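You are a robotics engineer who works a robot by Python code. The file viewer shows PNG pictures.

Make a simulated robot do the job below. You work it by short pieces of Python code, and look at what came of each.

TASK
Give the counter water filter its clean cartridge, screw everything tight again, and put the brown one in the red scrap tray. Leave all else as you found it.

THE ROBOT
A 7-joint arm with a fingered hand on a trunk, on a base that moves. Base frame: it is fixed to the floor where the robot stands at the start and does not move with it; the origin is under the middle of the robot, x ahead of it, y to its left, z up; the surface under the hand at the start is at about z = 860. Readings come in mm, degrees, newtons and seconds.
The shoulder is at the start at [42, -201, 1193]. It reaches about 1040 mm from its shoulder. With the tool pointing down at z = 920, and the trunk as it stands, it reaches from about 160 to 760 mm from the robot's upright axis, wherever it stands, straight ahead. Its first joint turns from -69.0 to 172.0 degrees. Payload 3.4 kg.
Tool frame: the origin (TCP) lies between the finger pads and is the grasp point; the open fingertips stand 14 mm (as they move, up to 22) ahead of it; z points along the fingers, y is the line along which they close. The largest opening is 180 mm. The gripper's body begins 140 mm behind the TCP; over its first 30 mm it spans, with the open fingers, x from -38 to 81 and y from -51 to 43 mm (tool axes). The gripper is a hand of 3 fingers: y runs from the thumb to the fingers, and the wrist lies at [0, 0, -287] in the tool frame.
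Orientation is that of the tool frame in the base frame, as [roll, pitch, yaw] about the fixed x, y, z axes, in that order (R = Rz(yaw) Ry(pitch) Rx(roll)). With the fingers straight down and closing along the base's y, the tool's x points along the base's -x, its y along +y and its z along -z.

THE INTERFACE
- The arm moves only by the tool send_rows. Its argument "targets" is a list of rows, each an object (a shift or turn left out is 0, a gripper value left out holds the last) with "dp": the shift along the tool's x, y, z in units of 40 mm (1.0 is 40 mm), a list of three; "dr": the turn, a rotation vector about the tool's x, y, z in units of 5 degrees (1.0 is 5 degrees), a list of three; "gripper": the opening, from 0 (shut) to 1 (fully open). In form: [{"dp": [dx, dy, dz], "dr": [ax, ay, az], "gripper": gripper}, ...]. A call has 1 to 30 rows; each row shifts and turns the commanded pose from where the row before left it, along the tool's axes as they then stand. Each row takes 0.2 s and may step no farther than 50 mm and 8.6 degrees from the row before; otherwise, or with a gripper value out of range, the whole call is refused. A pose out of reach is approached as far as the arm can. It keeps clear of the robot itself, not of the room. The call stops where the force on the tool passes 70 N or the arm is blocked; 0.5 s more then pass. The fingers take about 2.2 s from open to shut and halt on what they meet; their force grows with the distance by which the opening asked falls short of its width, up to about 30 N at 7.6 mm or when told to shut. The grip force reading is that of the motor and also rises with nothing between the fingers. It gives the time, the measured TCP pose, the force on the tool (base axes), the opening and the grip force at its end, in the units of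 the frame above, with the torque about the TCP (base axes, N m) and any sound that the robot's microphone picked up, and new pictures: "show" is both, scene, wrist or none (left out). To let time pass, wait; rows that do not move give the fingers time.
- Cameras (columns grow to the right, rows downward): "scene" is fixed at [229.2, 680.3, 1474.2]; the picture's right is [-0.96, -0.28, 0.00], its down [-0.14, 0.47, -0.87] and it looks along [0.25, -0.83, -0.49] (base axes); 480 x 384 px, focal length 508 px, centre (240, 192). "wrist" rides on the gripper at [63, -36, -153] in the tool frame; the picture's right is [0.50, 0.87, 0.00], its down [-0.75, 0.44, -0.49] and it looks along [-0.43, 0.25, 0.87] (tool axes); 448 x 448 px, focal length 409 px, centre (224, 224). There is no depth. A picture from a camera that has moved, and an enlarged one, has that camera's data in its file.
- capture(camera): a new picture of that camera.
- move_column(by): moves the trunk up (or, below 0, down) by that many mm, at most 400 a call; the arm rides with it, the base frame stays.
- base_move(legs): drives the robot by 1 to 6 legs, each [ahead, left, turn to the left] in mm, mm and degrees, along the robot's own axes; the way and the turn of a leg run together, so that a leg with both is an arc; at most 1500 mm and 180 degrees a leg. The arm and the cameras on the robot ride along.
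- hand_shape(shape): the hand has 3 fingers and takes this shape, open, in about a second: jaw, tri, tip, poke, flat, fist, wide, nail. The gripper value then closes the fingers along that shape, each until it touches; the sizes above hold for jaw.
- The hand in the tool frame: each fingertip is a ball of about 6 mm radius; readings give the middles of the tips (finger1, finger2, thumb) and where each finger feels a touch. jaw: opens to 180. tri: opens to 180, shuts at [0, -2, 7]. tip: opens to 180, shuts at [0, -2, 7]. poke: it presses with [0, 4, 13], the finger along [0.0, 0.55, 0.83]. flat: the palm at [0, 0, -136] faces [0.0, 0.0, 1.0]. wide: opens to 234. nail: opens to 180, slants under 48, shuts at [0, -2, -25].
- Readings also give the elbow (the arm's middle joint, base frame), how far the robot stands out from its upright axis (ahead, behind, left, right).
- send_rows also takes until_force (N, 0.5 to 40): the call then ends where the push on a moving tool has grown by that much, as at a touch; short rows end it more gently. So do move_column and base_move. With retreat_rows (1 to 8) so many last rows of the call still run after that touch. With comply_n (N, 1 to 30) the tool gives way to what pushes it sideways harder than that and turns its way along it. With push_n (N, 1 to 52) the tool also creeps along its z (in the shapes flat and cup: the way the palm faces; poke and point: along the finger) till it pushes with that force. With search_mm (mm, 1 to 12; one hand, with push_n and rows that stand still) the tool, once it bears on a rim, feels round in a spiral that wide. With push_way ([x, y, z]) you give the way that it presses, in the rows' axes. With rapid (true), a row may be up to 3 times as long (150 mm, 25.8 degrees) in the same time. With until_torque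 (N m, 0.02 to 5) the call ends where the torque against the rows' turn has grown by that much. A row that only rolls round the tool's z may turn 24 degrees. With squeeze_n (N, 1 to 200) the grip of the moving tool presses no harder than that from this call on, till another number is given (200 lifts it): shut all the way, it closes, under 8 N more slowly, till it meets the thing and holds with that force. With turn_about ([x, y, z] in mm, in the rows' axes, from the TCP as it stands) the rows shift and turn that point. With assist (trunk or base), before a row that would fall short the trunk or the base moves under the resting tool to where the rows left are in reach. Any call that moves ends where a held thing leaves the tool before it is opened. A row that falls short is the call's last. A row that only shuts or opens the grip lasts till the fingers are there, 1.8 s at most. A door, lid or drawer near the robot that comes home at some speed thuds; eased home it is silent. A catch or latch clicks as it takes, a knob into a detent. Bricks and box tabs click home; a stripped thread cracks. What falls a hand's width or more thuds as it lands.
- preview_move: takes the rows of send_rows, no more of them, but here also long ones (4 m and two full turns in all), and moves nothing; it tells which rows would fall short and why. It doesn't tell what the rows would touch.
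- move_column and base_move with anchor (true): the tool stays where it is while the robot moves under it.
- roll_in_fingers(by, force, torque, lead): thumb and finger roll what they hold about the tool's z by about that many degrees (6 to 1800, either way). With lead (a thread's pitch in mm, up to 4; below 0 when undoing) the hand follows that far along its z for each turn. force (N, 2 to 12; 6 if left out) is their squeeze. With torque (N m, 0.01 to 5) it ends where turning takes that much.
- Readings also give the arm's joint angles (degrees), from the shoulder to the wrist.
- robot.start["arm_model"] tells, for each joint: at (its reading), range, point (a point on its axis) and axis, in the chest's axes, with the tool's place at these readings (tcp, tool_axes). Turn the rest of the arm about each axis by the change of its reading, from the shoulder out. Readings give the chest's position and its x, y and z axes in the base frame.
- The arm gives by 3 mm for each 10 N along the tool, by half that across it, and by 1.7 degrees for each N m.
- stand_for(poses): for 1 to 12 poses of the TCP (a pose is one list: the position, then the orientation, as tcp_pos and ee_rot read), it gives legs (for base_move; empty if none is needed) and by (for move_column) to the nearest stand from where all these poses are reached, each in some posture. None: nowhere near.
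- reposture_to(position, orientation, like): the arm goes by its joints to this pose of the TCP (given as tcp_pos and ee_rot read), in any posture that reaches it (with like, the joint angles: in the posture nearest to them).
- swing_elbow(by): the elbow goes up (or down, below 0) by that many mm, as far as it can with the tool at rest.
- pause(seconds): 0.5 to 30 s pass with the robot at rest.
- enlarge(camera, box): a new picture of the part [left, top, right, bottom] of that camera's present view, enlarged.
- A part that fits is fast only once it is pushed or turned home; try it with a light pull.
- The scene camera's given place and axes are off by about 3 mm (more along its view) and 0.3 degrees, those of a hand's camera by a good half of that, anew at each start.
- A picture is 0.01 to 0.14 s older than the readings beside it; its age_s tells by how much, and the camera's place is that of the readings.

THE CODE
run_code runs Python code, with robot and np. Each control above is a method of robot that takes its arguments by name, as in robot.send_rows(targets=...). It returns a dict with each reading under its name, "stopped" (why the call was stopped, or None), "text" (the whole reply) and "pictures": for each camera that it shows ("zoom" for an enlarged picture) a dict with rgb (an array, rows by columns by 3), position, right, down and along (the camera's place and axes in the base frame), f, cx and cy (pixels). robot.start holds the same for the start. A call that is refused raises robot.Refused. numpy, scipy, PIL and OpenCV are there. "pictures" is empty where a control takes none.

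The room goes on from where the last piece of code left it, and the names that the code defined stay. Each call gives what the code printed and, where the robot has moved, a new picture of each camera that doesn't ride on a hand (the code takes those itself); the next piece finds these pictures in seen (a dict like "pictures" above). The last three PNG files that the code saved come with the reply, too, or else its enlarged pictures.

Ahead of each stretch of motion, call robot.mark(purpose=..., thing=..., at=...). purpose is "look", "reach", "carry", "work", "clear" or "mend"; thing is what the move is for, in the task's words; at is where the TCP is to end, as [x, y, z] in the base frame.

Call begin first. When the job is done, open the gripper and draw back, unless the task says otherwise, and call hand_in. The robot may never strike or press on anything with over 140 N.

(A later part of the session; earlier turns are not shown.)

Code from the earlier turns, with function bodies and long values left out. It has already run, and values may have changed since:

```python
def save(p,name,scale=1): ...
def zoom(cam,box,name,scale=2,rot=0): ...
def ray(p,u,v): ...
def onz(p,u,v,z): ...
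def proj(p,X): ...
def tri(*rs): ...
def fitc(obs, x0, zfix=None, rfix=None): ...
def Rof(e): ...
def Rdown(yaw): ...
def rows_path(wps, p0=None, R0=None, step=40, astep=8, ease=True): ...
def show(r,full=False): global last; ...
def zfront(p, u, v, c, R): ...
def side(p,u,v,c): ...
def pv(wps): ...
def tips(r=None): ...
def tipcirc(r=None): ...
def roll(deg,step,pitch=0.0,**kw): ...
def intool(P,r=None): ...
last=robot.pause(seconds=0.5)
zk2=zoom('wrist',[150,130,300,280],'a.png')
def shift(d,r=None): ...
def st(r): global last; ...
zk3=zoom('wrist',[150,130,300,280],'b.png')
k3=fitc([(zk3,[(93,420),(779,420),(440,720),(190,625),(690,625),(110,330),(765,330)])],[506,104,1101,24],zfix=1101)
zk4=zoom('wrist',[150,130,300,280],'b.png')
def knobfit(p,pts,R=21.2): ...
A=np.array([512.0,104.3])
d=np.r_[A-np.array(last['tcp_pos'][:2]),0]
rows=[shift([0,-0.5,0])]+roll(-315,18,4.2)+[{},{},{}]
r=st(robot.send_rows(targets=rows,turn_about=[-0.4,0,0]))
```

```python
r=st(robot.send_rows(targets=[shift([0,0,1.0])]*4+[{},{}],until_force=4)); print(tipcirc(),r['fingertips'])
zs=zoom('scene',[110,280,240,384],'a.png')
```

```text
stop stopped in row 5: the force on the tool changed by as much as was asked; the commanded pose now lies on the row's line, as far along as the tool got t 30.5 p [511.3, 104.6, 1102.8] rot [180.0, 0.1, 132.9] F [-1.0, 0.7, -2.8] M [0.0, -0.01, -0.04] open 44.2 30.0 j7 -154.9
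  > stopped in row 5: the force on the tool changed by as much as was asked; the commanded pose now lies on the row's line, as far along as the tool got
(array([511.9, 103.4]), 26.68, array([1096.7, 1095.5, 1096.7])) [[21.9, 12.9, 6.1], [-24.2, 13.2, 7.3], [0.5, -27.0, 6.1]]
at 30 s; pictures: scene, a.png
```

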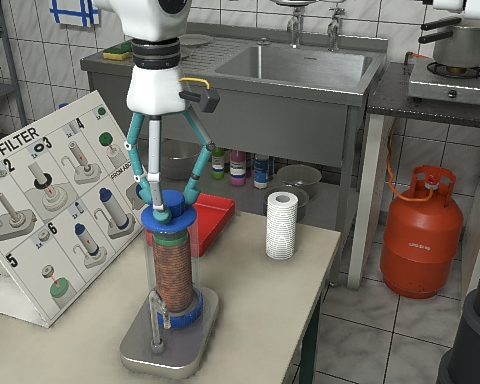

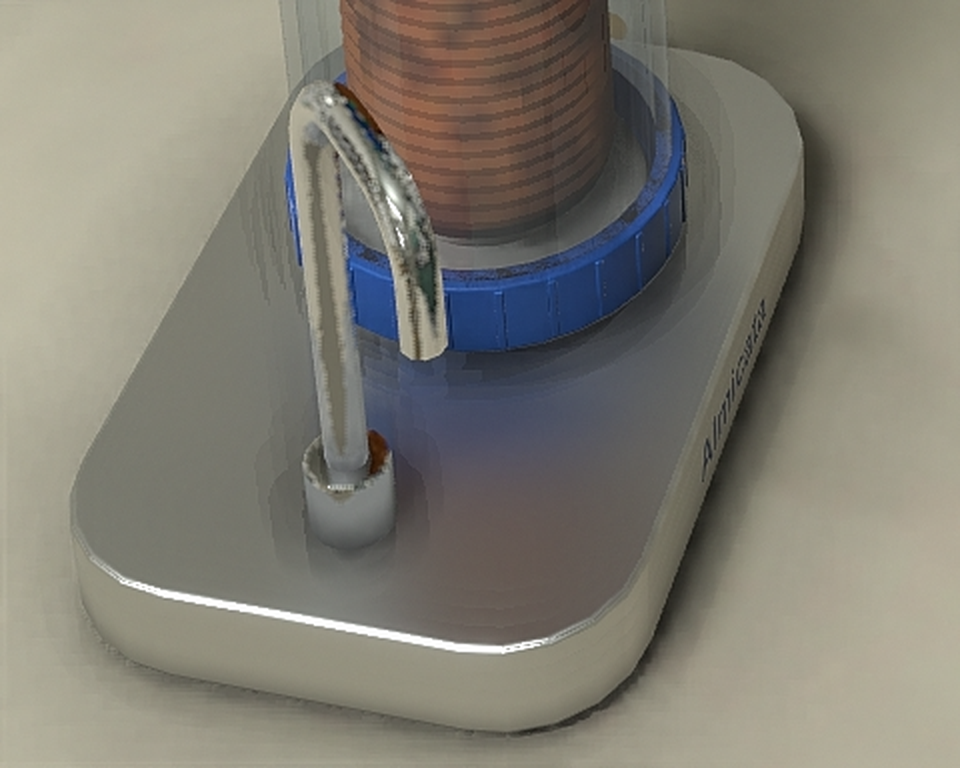

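```python
rows=[{'gripper':0.34}]+roll(315,24)+[{'gripper':0.0},{},{}]
r=st(robot.send_rows(targets=rows)); print(tipcirc(),r['fingertips'])
F=np.array(r['mean force']); F[2]=0
rows=[shift(F*0.4)]+roll(-160,18,6)+[{},{},{}]
r=st(robot.send_rows(targets=rows,turn_about=[-0.4,0,0])); print(tipcirc(),r['fingertips'])
zs=zoom('scene',[110,280,240,384],'a.png')
```

```text
stop None t 36.3 p [510.6, 104.3, 1102.6] rot [-179.8, -0.1, 178.1] F [-0.9, -1.77, 0.06] M [0.09, -0.03, -0.03] open 44.8 29.8 j7 159.7
(array([511.2, 103.5]), 26.3, array([1096.2, 1096.8, 1096.6])) [[21.8, 12.9, 6.4], [-22.8, 13.5, 5.7], [0.5, -27.0, 6.1]]
stop None t 39.0 p [513.2, 102.8, 1105.2] rot [179.5, 0.0, -21.8] F [1.25, -3.09, -4.18] M [-0.02, -0.04, -0.06] open 44.8 30.1 j7 -0.3
(array([513. , 103.5]), 26.42, array([1098.5, 1099.6, 1098.9])) [[21.5, 14.1, 6.8], [-22.8, 13.5, 5.7], [0.5, -27.0, 6.1]]
at 39 s; pictures: scene, a.png
```

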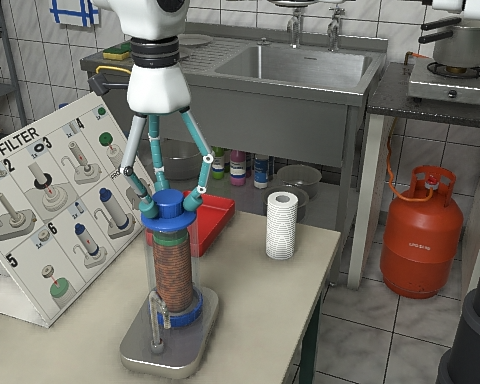

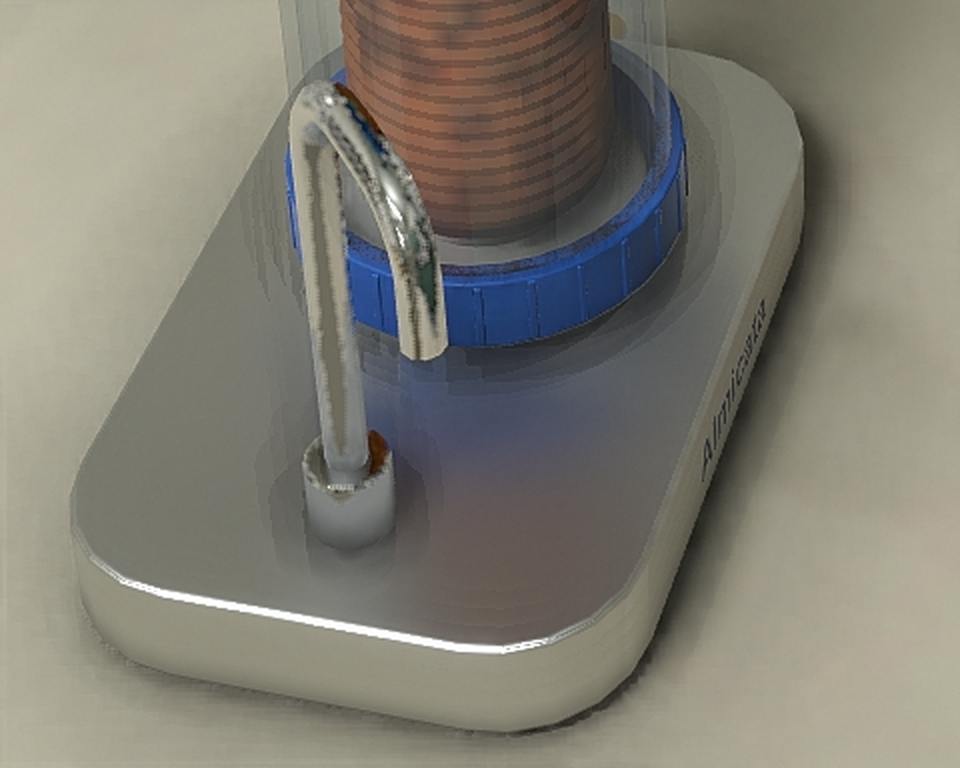

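```python
rows=roll(-155,18,6)+[{},{},{}]
r=st(robot.send_rows(targets=rows,turn_about=[-0.4,0,0])); print(tipcirc(),r['fingertips'])
zs=zoom('scene',[110,280,240,384],'a.png')
```

```text
stop None t 41.6 p [513.2, 106.1, 1105.8] rot [-180.0, 0.3, 132.7] F [1.7, 1.5, -9.09] M [0.0, -0.03, -0.02] open 44.8 30.1 j7 -154.5
(array([513.8, 104.7]), 26.61, array([1098.7, 1100.3, 1099.7])) [[21.2, 13.6, 7.0], [-24.3, 13.1, 5.6], [0.5, -27.0, 6.1]]
at 42 s; pictures: scene, a.png
```

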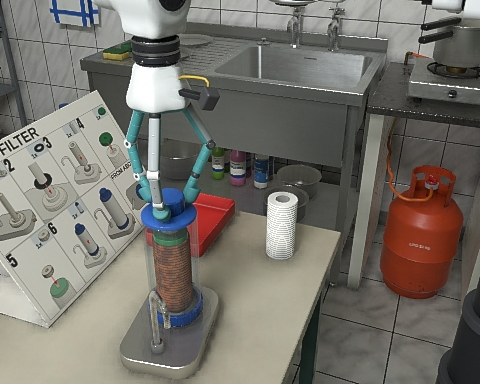

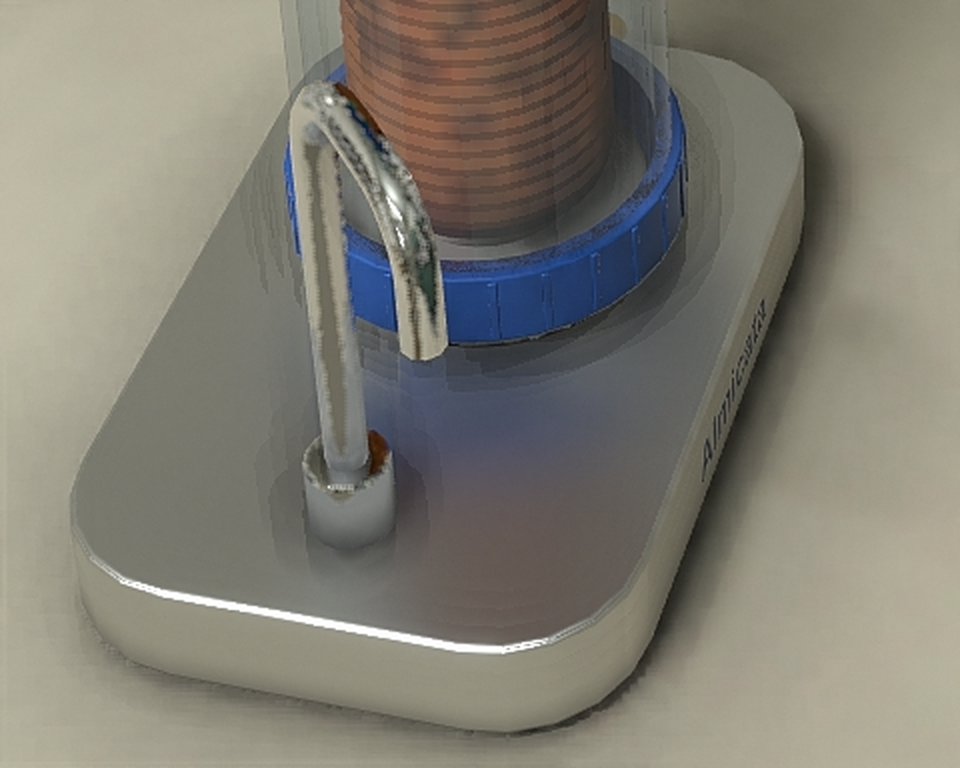

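```python
rows=[dict(shift([-0.8,-1.0,-2.5]),gripper=0.34)]+roll(315,24)+[{'gripper':0.0},{},{}]
r=st(robot.send_rows(targets=rows)); print(tipcirc(),r['fingertips'])
F=np.array(r['mean force']); F[2]=0
rows=[shift(F*0.4+[0,0,1])]+roll(-170,18,6)+[{},{},{}]
r=st(robot.send_rows(targets=rows,turn_about=[-0.4,0,0])); print(tipcirc(),r['fingertips'])
zs=zoom('scene',[110,280,240,384],'a.png')
```

```text
stop None t 46.6 p [511.3, 104.1, 1106.2] rot [-180.0, -0.1, 177.8] F [-0.5, -0.98, 0.04] M [0.08, -0.06, 0.01] open 43.4 29.4 j7 160.2
(array([513.2, 104.9]), 26.39, array([1099.2, 1099.7, 1099.8])) [[21.2, 13.6, 7.0], [-23.5, 16.1, 6.5], [0.2, -25.4, 6.4]]
stop None t 49.5 p [512.2, 102.8, 1109.4] rot [180.0, -0.2, -12.3] F [0.24, -0.05, -2.74] M [0.02, -0.06, -0.02] open 43.3 29.9 j7 -9.6
(array([510.1, 102.3]), 26.39, array([1102.5, 1102.8, 1103. ])) [[21.2, 13.6, 7.0], [-23.5, 16.1, 6.5], [0.2, -25.4, 6.4]]
at 50 s; pictures: scene, a.png
```

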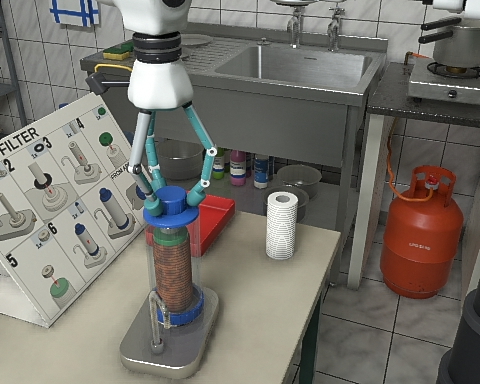

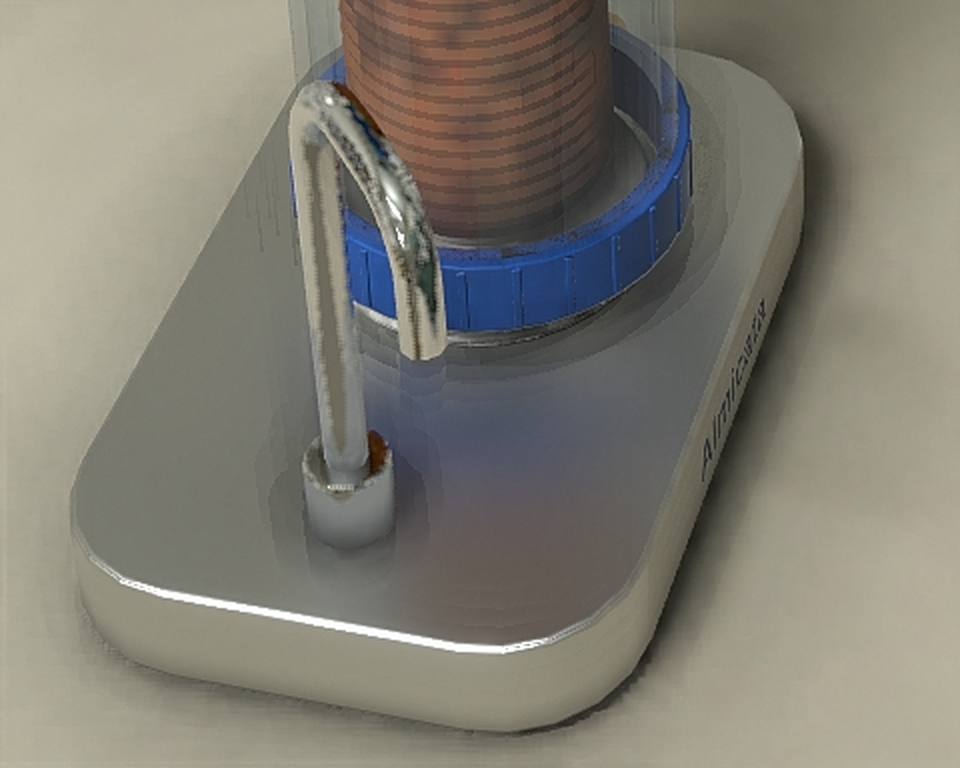

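```python
robot.mark(purpose='carry',thing='filter housing',at=[378,150,1070])
p=np.array(last['tcp_pos'])
rows=rows_path([(p+[1.5,1.5,15],None,None,5),(p+[1.5,1.5,45],None,None,15),(p+[1.5,1.5,165],None,None,24),(p+[1.5,1.5,190],None,None,13)])
print(robot.preview_move(targets=rows)['text'])
r=st(robot.send_rows(targets=rows+[{},{}])); print(r['joint angles'])
zs=zoom('scene',[125,170,225,250],'a.png')
zs2=zoom('scene',[100,40,260,220],'b.png')
```

```text
every row is in reach
fingertips at the last pose, as now bent (base frame): [[531.0, 89.0, 1294.0], [486.0, 95.0, 1293.0], [518.0, 130.0, 1294.0]]
stop None t 52.8 p [513.6, 106.0, 1301.7] rot [180.0, -0.1, -12.3] F [-0.25, -0.05, -2.66] M [0.0, 0.01, -0.02] open 43.0 30.0 j7 -14.5
[109.4, 6.9, -85.9, 67.6, -74.7, 102.9, -14.5]
at 53 s; pictures: scene, a.png, b.png
```

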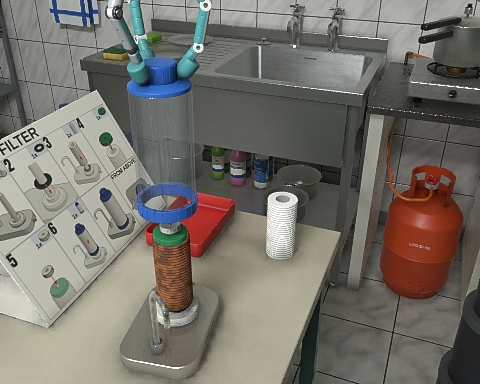

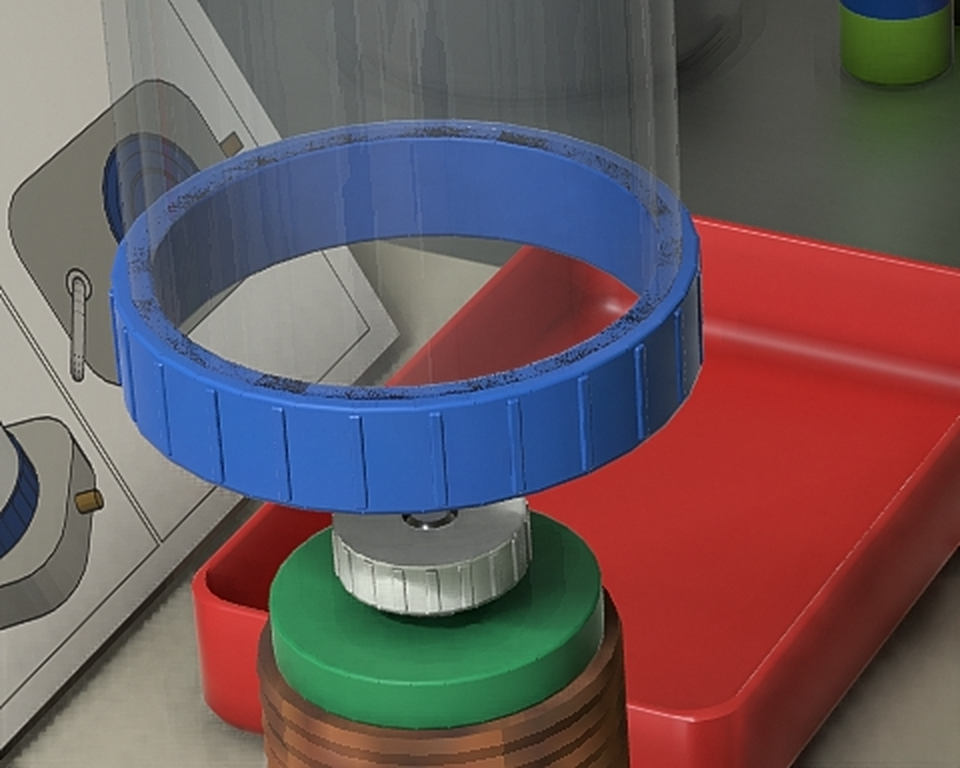

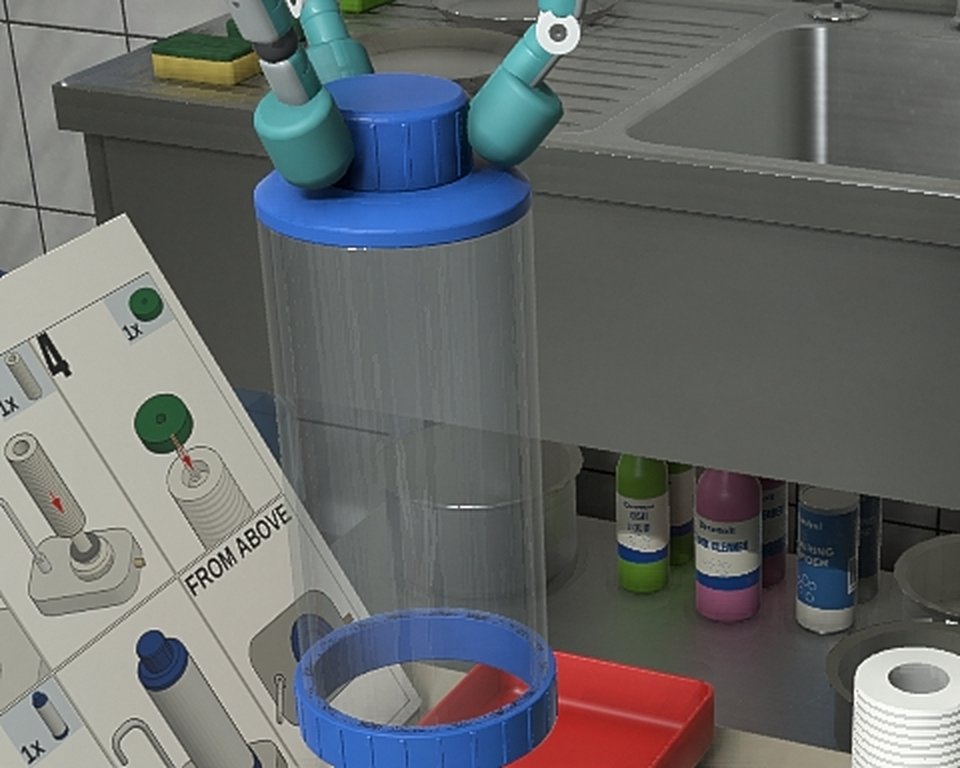

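```python
rows=rows_path([((470,120,1303),Rdown(335),None,22),((410,140,1285),Rdown(320),None,32),((382,149,1235),Rdown(305),None,32),((378,150,1110),Rdown(275),None,32),((378,150,1082),Rdown(275),None,14)])
print(len(rows),robot.preview_move(targets=rows)['text'])
r=st(robot.send_rows(targets=rows+[{},{}]))
zs=zoom('scene',[150,200,380,384],'a.png')
```

```text
14 every row is in reach
fingertips at the last pose, as now bent (base frame): [[366.0, 126.0, 1073.0], [360.0, 172.0, 1073.0], [403.0, 151.0, 1074.0]]
stop None t 56.1 p [379.2, 149.3, 1081.5] rot [179.7, -0.1, -84.7] F [-0.52, 0.31, -3.39] M [-0.03, -0.01, -0.01] open 43.0 29.8 j7 83.2
at 56 s; pictures: scene, a.png
```

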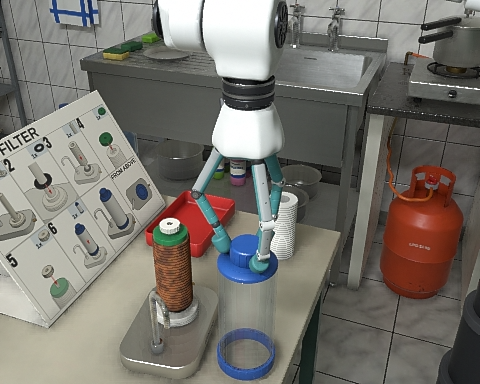

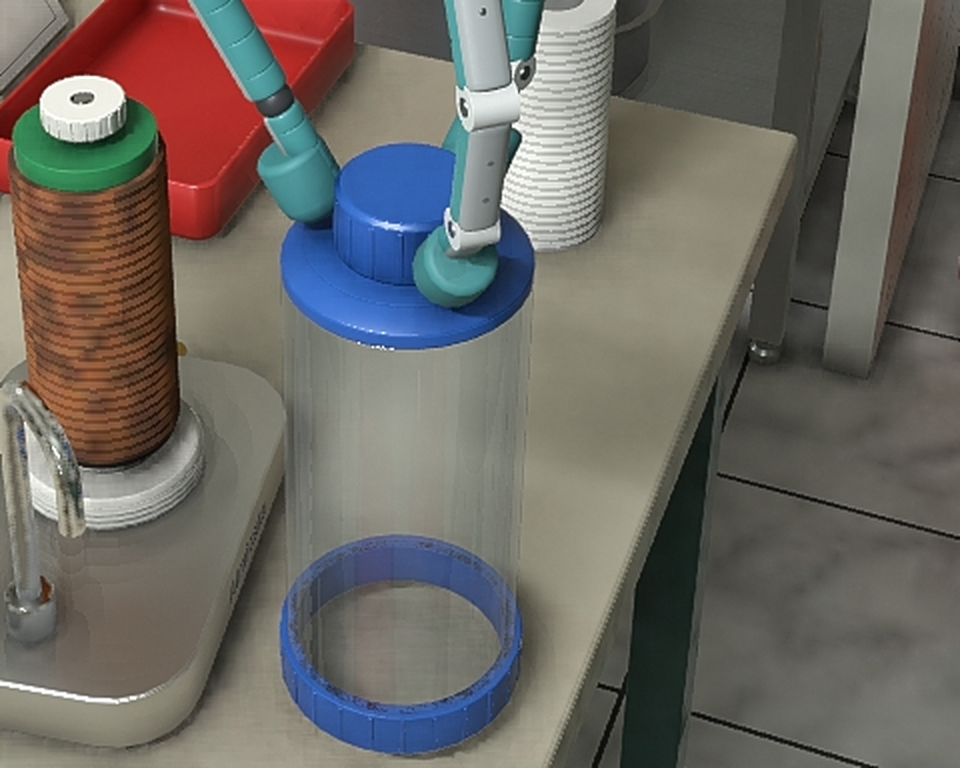

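```python
r=st(robot.send_rows(targets=[shift([0,0,-3])]*7,until_force=3)); print(tipcirc())
Hpark=dict(p=np.array(r['tcp_pos']),rot=r['ee_rot'],c=tipcirc()[0])
zn=zoom('scene',[140,205,205,257],'a.png')
zt=zoom('scene',[190,200,290,280],'b.png')
```

```text
stop stopped in row 6: the force on the tool changed by as much as was asked; the commanded pose now lies on the row's line, as far along as the tool got t 57.8 p [378.1, 148.2, 1070.0] rot [179.7, -0.2, -84.6] F [-0.1, 0.0, -2.2] M [-0.04, -0.03, 0.01] open 43.0 29.8 j7 83.4
  > stopped in row 6: the force on the tool changed by as much as was asked; the commanded pose now lies on the row's line, as far along as the tool got
(array([376.8, 150.3]), 26.58, array([1063.2, 1063.6, 1063.5]))
at 58 s; pictures: scene, a.png, b.png
```

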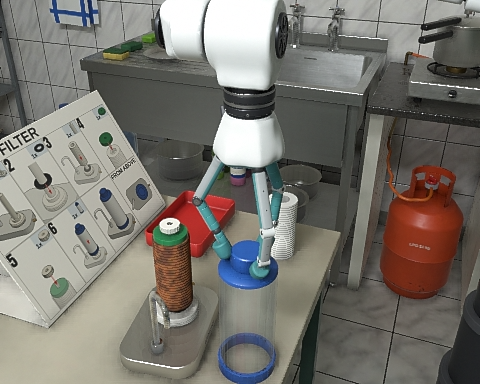

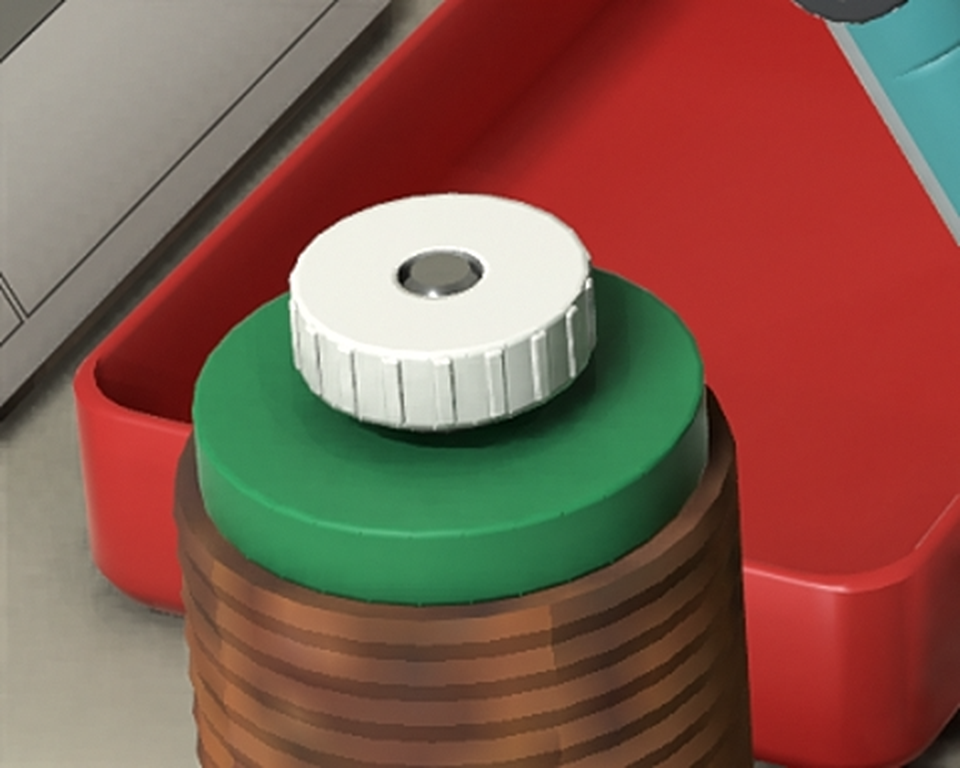

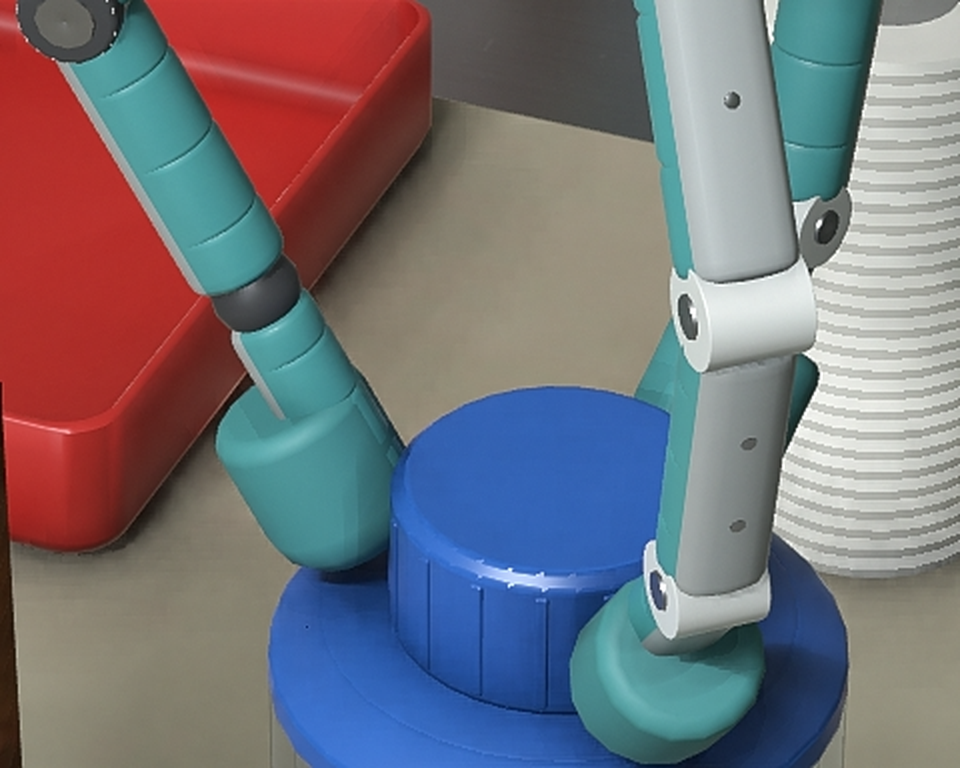

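```python
def axisfix(p,u,v,y):  # point on the ray with given y
    o,d=ray(p,u/2,v/2); return o+d*(y-o[1])/d[1]
for y in (104,):
    P=axisfix(zn,441,273,y); print('stud top',P)
    c=P[:2]
    print('nut',fitc([(zn,[(290,282),(592,268),(447,193),(440,357)])],[*c,1058,15],zfix=P[2])[0])
    print('nut bottom',zfront(zn,445,430,c,15),'green top',zfront(zn,450,535,c,25.5),'green bottom',zfront(zn,450,603,c,25.5))
    print('green sides',side(zn,194,400,c),side(zn,705,375,c))
    print('cart sides',side(zn,175,490,c),side(zn,736,450,c))
    print('stud dia',side(zn,398,275,c),side(zn,484,270,c))
```

```text
stud top [ 508.3  104.  1061. ]
nut [ 508.2  104.1 1058.    15.1]
nut bottom [ 502.5  117.9 1052.1] green top [ 498.2  127.4 1046.8] green bottom [ 498.7  127.7 1038.6]
green sides (array([ 530.8,  116. , 1049.1]), np.float64(25.5596490578587)) (array([ 484.7,   93.7, 1046.5]), np.float64(25.682031130239107))
cart sides (array([ 533.2,  117.5, 1038.6]), np.float64(28.351638423439326)) (array([ 482.2,   92.8, 1037.1]), np.float64(28.36521436697959))
stud dia (array([ 512.1,  105.9, 1061.2]), np.float64(4.27161761325035)) (array([ 504.4,  102.2, 1060.9]), np.float64(4.287421100358568))
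at 58 s; pictures: none, as the robot has not moved
```

```python
robot.mark(purpose='clear',thing='filter housing',at=[382,148,1105])
p=np.array(last['tcp_pos'])
rows=[dict(shift([0,0,-1])),{'gripper':0.34}]+rows_path([(p+[0,0,32],None,0.34,16)],p0=p+[0,0,-1])
r=st(robot.send_rows(targets=rows))
robot.mark(purpose='reach',thing='knurled nut',at=[511.5,104.5,1063.5])
rows=rows_path([((440,130,1112),Rdown(230),0.30),((511.5,104.5,1088),Rdown(180),0.27)],astep=8.5)
r=st(robot.send_rows(targets=rows+[{},{}]))
zk=zoom('wrist',[150,110,300,260],'a.png')
zs=zoom('scene',[125,170,225,250],'b.png')
```

```text
stop None t 60.1 p [378.1, 147.7, 1103.3] rot [179.7, -0.1, -84.6] F [-0.1, 0.5, -0.2] M [0.02, 0.01, 0.01] open 61.9 0.0 j7 83.1
stop None t 63.0 p [509.5, 103.8, 1087.7] rot [179.9, 0.1, 179.8] F [0.38, -0.18, -0.25] M [0.03, 0.01, 0.0] open 48.3 0.0 j7 156.8
at 63 s; pictures: scene, a.png, b.png
```

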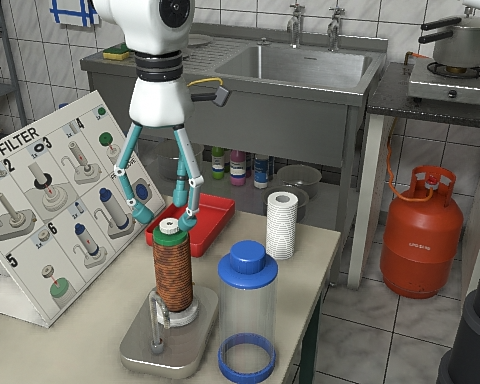

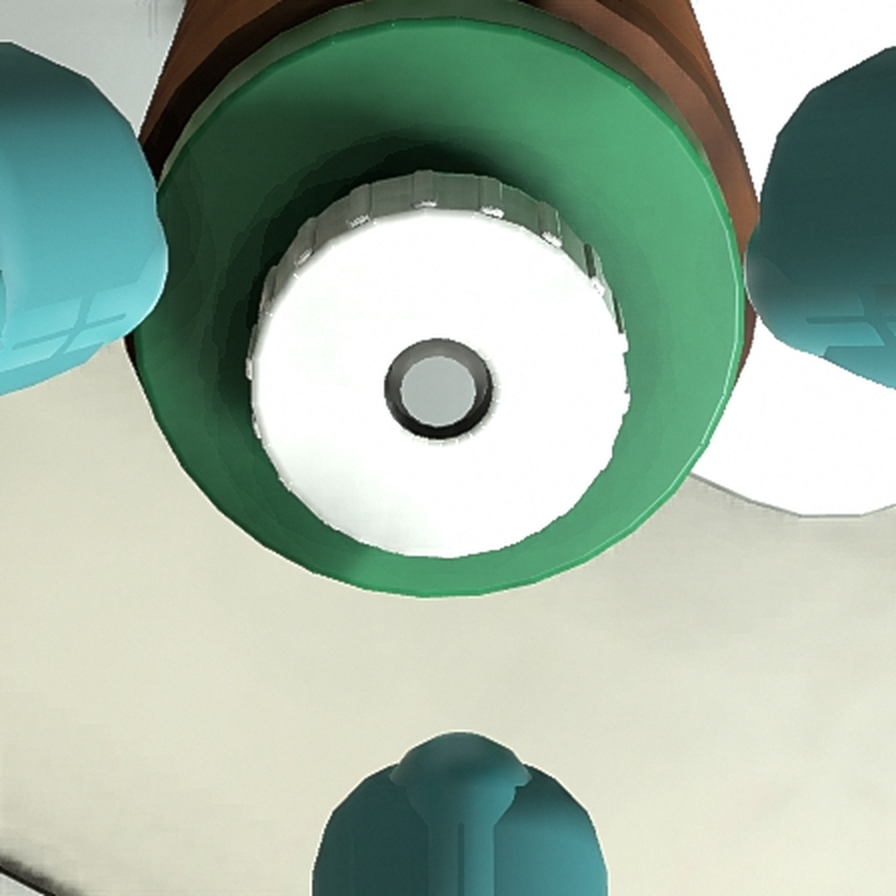

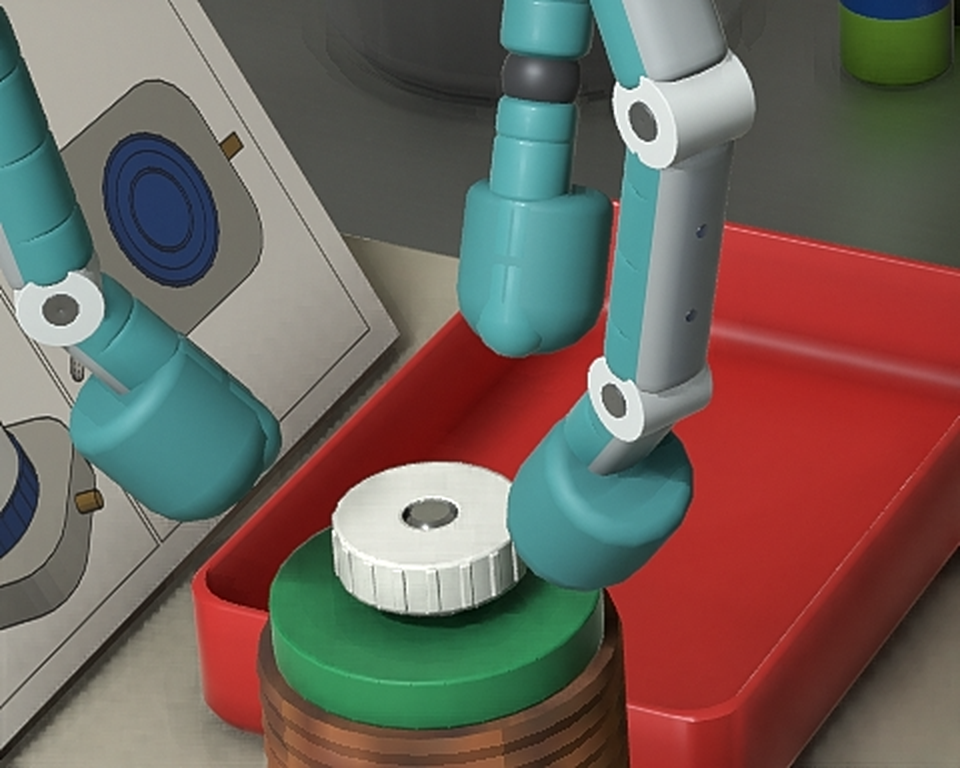

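```python
print('stud',onz(zk,438/2,390/2,1061), tri(ray(zk,438/2,390/2),ray(zn,441/2,273/2)))
print('nut',fitc([(zk,[(254,385),(627,385),(440,210),(440,557),(308,260),(575,262),(310,510),(575,505)])],[510,104,1061,15],zfix=1061))
print('green',fitc([(zk,[(133,330),(742,300),(440,18),(440,597),(225,105),(660,100),(220,510),(650,510)])],[510,104,1047,25],zfix=1047))
print(tips(), proj(zs,tips())*2, proj(zk,tips())*2)
```

```text
stud [ 512.6  105.9 1061. ] (array([ 509.9,  105.1, 1062.3]), [2.14, 2.14])
nut (array([ 512.5,  106.1, 1051.8,   14.7]), array([-0.1, -0. , -0. , -0.1,  0. ,  0.1,  0.1,  0. ]))
green (array([ 512.5,  105.8, 1047. ,   25.6]), array([ 0. , -0.2, -0. ,  0.2, -0.3,  0.5,  0.1, -0.3]))
[[ 484.   118.6 1080.5]
 [ 536.4  119.4 1081.6]
 [ 509.4   72.7 1080.9]] [[533.4 480.1]
 [208.5 423.4]
 [494.1 301.5]] [[807.4 249.2]
 [436.4 824.3]
 [ 35.7 240.8]]
at 63 s; pictures: none, as the robot has not moved
```

```python
def cal(p):
    q=dict(p); q['position']=np.array(p['position'])-1.8*np.array(p['right']); return q
A=np.array([513.2,104.4])
rows=rows_path([((*A,1072),None,0.25,8),((*A,1063.8),None,0.25,4)])
r=st(robot.send_rows(targets=rows+[{},{}],until_force=3)); print(tipcirc())
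zk=zoom('wrist',[150,130,300,280],'a.png')
zs=zoom('scene',[125,185,225,265],'b.png')
```

```text
stop None t 64.7 p [514.7, 105.3, 1064.7] rot [179.9, 0.2, 179.8] F [0.09, 0.15, -0.25] M [-0.01, 0.02, -0.01] open 44.3 0.1 j7 156.2
(array([515.1, 105. ]), 28.76, array([1057.7, 1057.3, 1057.2]))
at 65 s; pictures: scene, a.png, b.png
```

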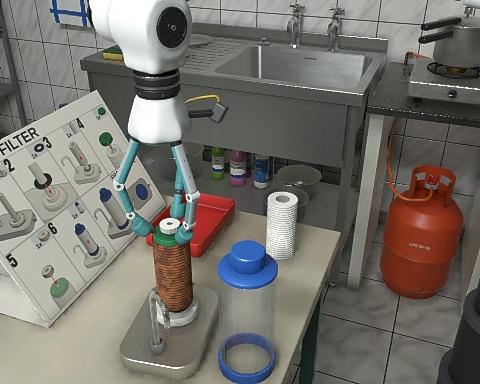

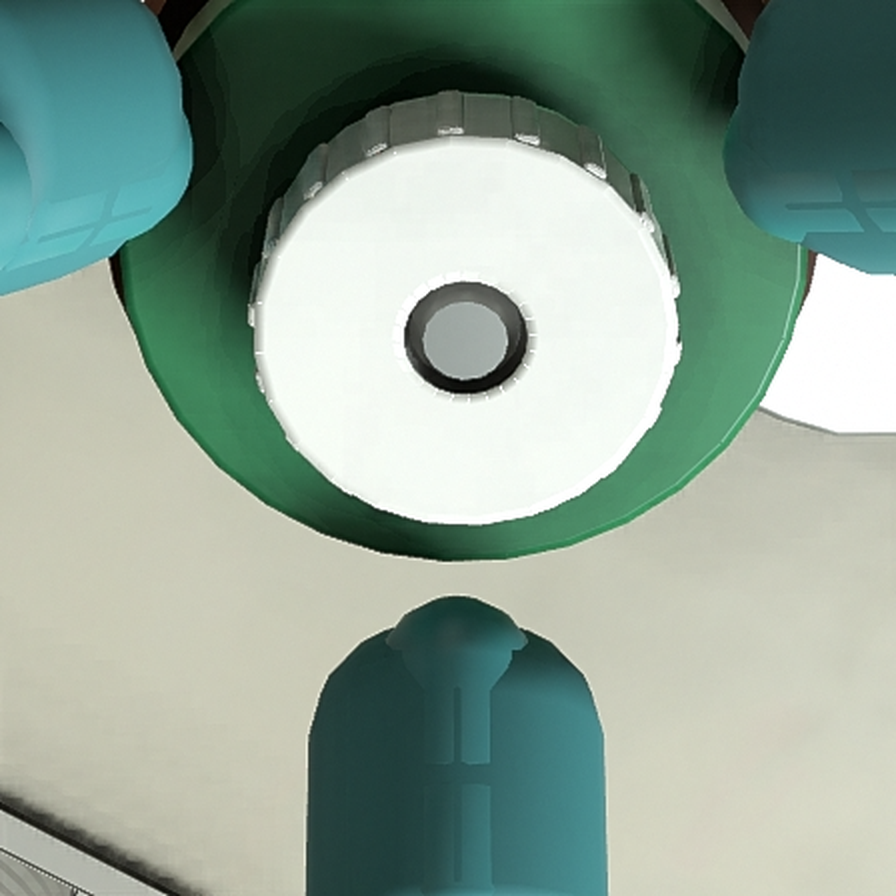

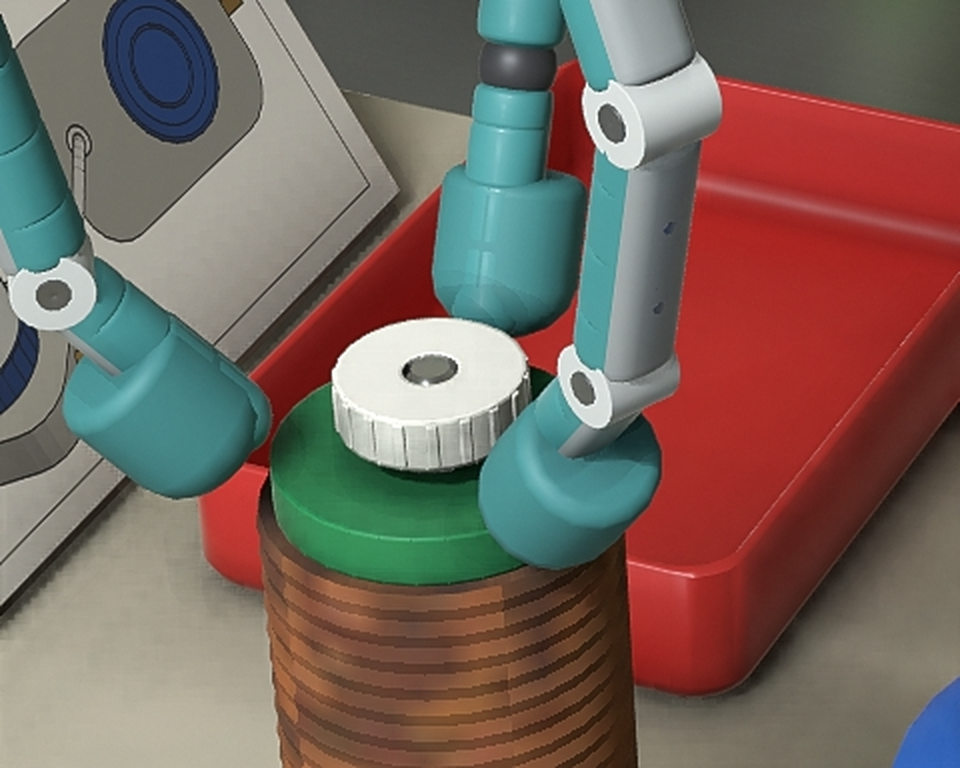

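```python
r=st(robot.send_rows(targets=[shift([-1.0,-0.3,-0.3]),{'gripper':0.0},{},{}])); print(tipcirc(),r['fingertips'],r.get('touch'))
zk=zoom('wrist',[150,130,300,280],'a.png')
zs=zoom('scene',[125,185,225,265],'b.png')
```

```text
stop None t 66.7 p [513.2, 103.5, 1063.8] rot [-180.0, 0.1, 179.7] F [-1.32, -1.43, 0.18] M [0.01, 0.02, -0.07] open 25.3 30.4 j7 156.5
(array([513.9, 103.6]), 16.95, array([1057.7, 1056.2, 1057.6])) [[14.5, 7.7, 6.1], [-15.0, 9.2, 7.6], [-0.4, -16.8, 6.2]] [[11.7, 7.9, 5.9], [-11.7, 7.6, 7.1], [0.0, -13.4, 5.8]]
at 67 s; pictures: scene, a.png, b.png
```

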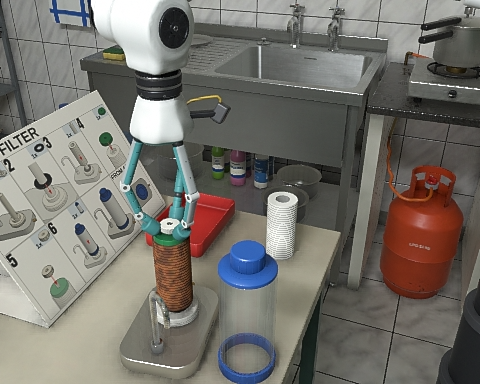

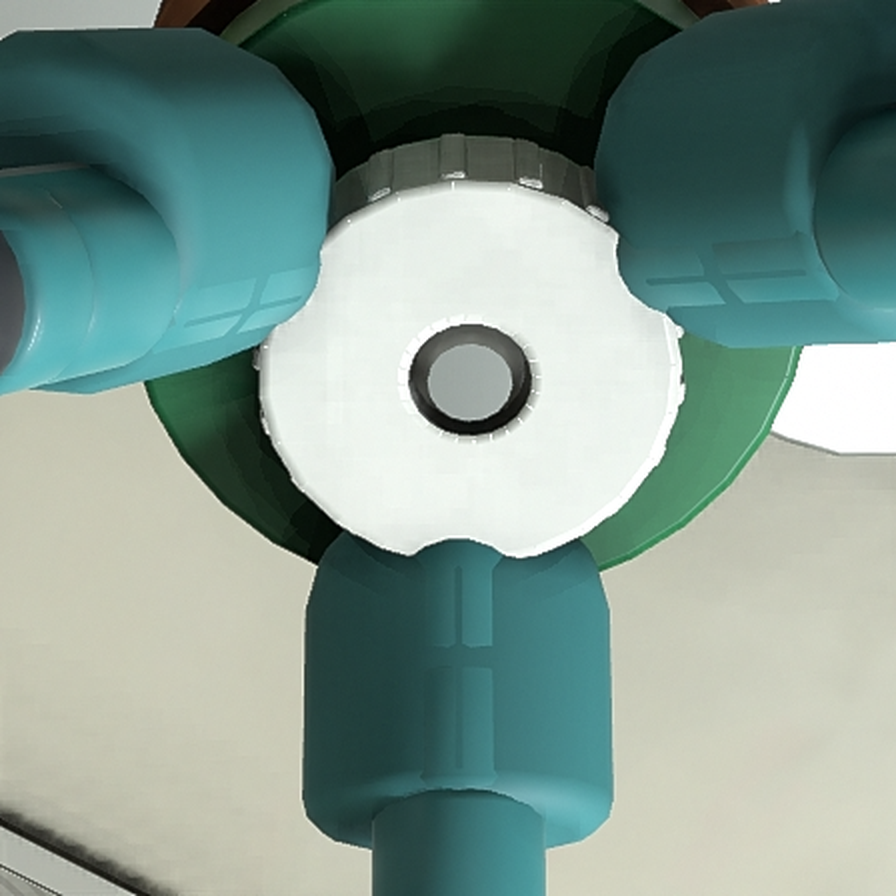

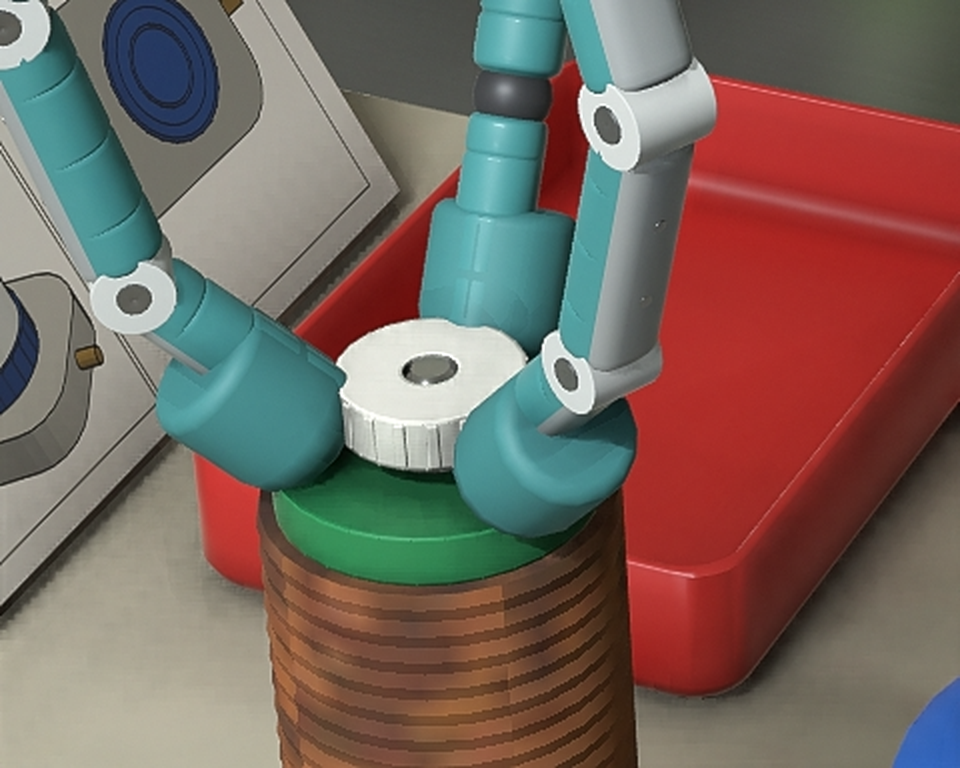

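```python
robot.mark(purpose='work',thing='knurled nut',at=[513,103.5,1065])
rows=[shift([-0.3,-0.3,0])]+roll(-24,6,2)+roll(-126,18,2)+[{},{},{}]
r=st(robot.send_rows(targets=rows,turn_about=[-0.4,0,0])); print(tipcirc(),r['fingertips'])
zk=zoom('wrist',[150,130,300,280],'a.png')
zs=zoom('scene',[125,185,225,265],'b.png')
```

```text
stop None t 70.4 p [512.7, 104.8, 1063.5] rot [-179.9, -0.1, -30.2] F [-0.14, 1.24, -0.14] M [0.03, -0.01, -0.04] open 25.2 21.2 j7 7.8
(array([512.5, 104.3]), 17.38, array([1056.2, 1055.9, 1057.3])) [[15.3, 9.0, 7.3], [-15.0, 9.2, 7.6], [-0.4, -16.8, 6.2]]
at 70 s; pictures: scene, a.png, b.png
```

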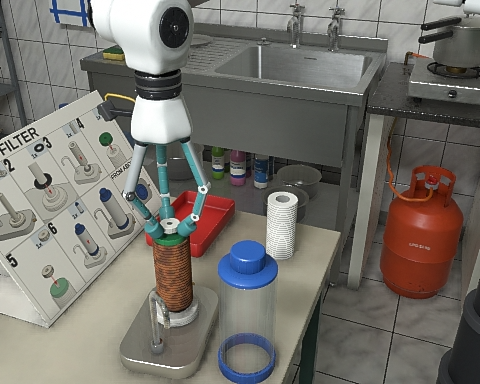

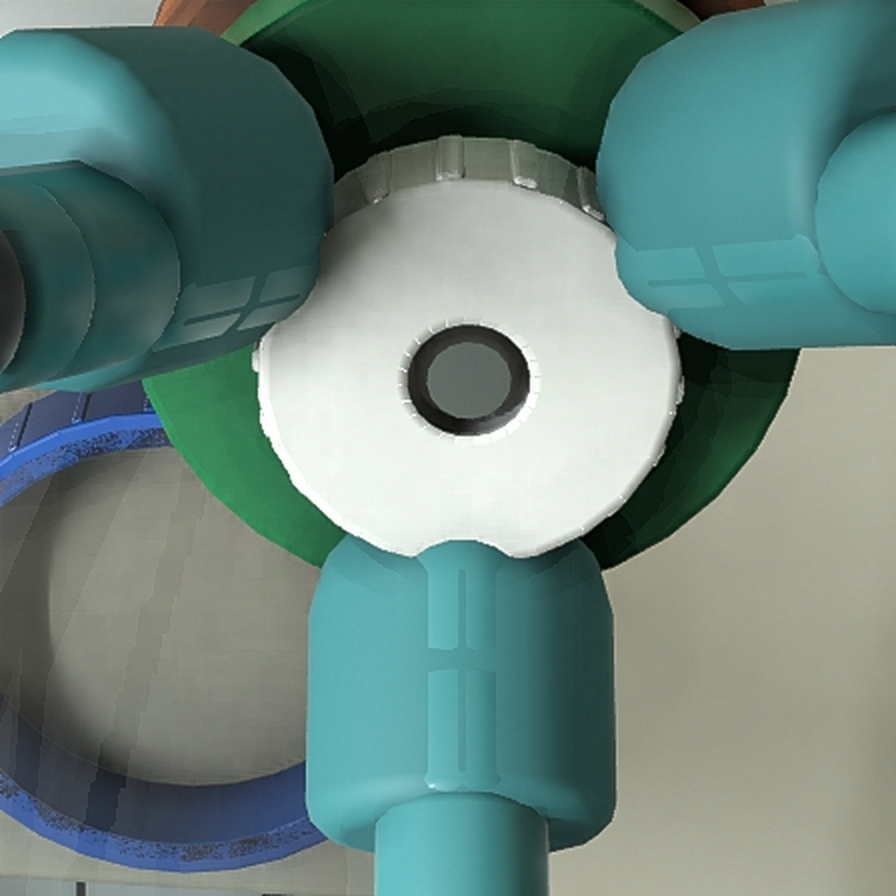

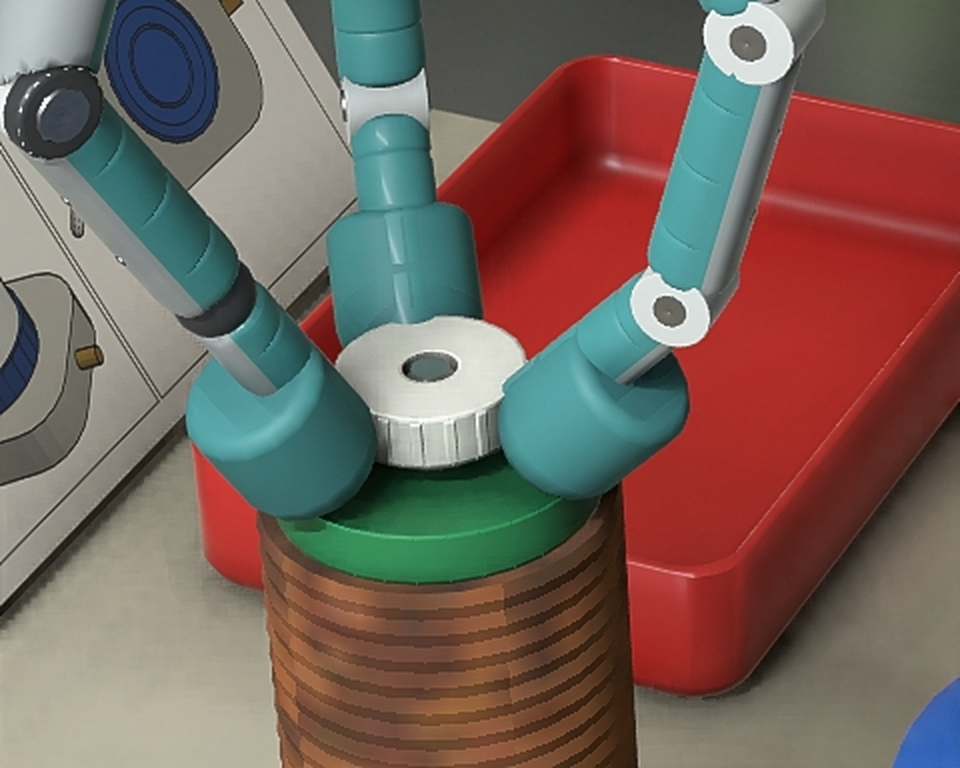

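```python
rows=roll(-165,21,4.0)+[{},{},{}]
r=st(robot.send_rows(targets=rows,turn_about=[-0.4,0,0])); print(tipcirc(),r['fingertips'])
zk=zoom('wrist',[150,130,300,280],'a.png')
zs=zoom('scene',[140,205,205,257],'b.png')
```

```text
stop None t 72.9 p [511.4, 104.0, 1064.8] rot [-179.8, 0.3, 134.7] F [-3.32, -0.11, -2.05] M [0.0, 0.02, -0.03] open 25.1 30.2 j7 -156.8
(array([511.9, 103.9]), 17.11, array([1057.8, 1057.2, 1058.7])) [[14.7, 8.4, 6.9], [-15.0, 9.2, 7.6], [-0.4, -16.8, 6.2]]
at 73 s; pictures: scene, a.png, b.png
```

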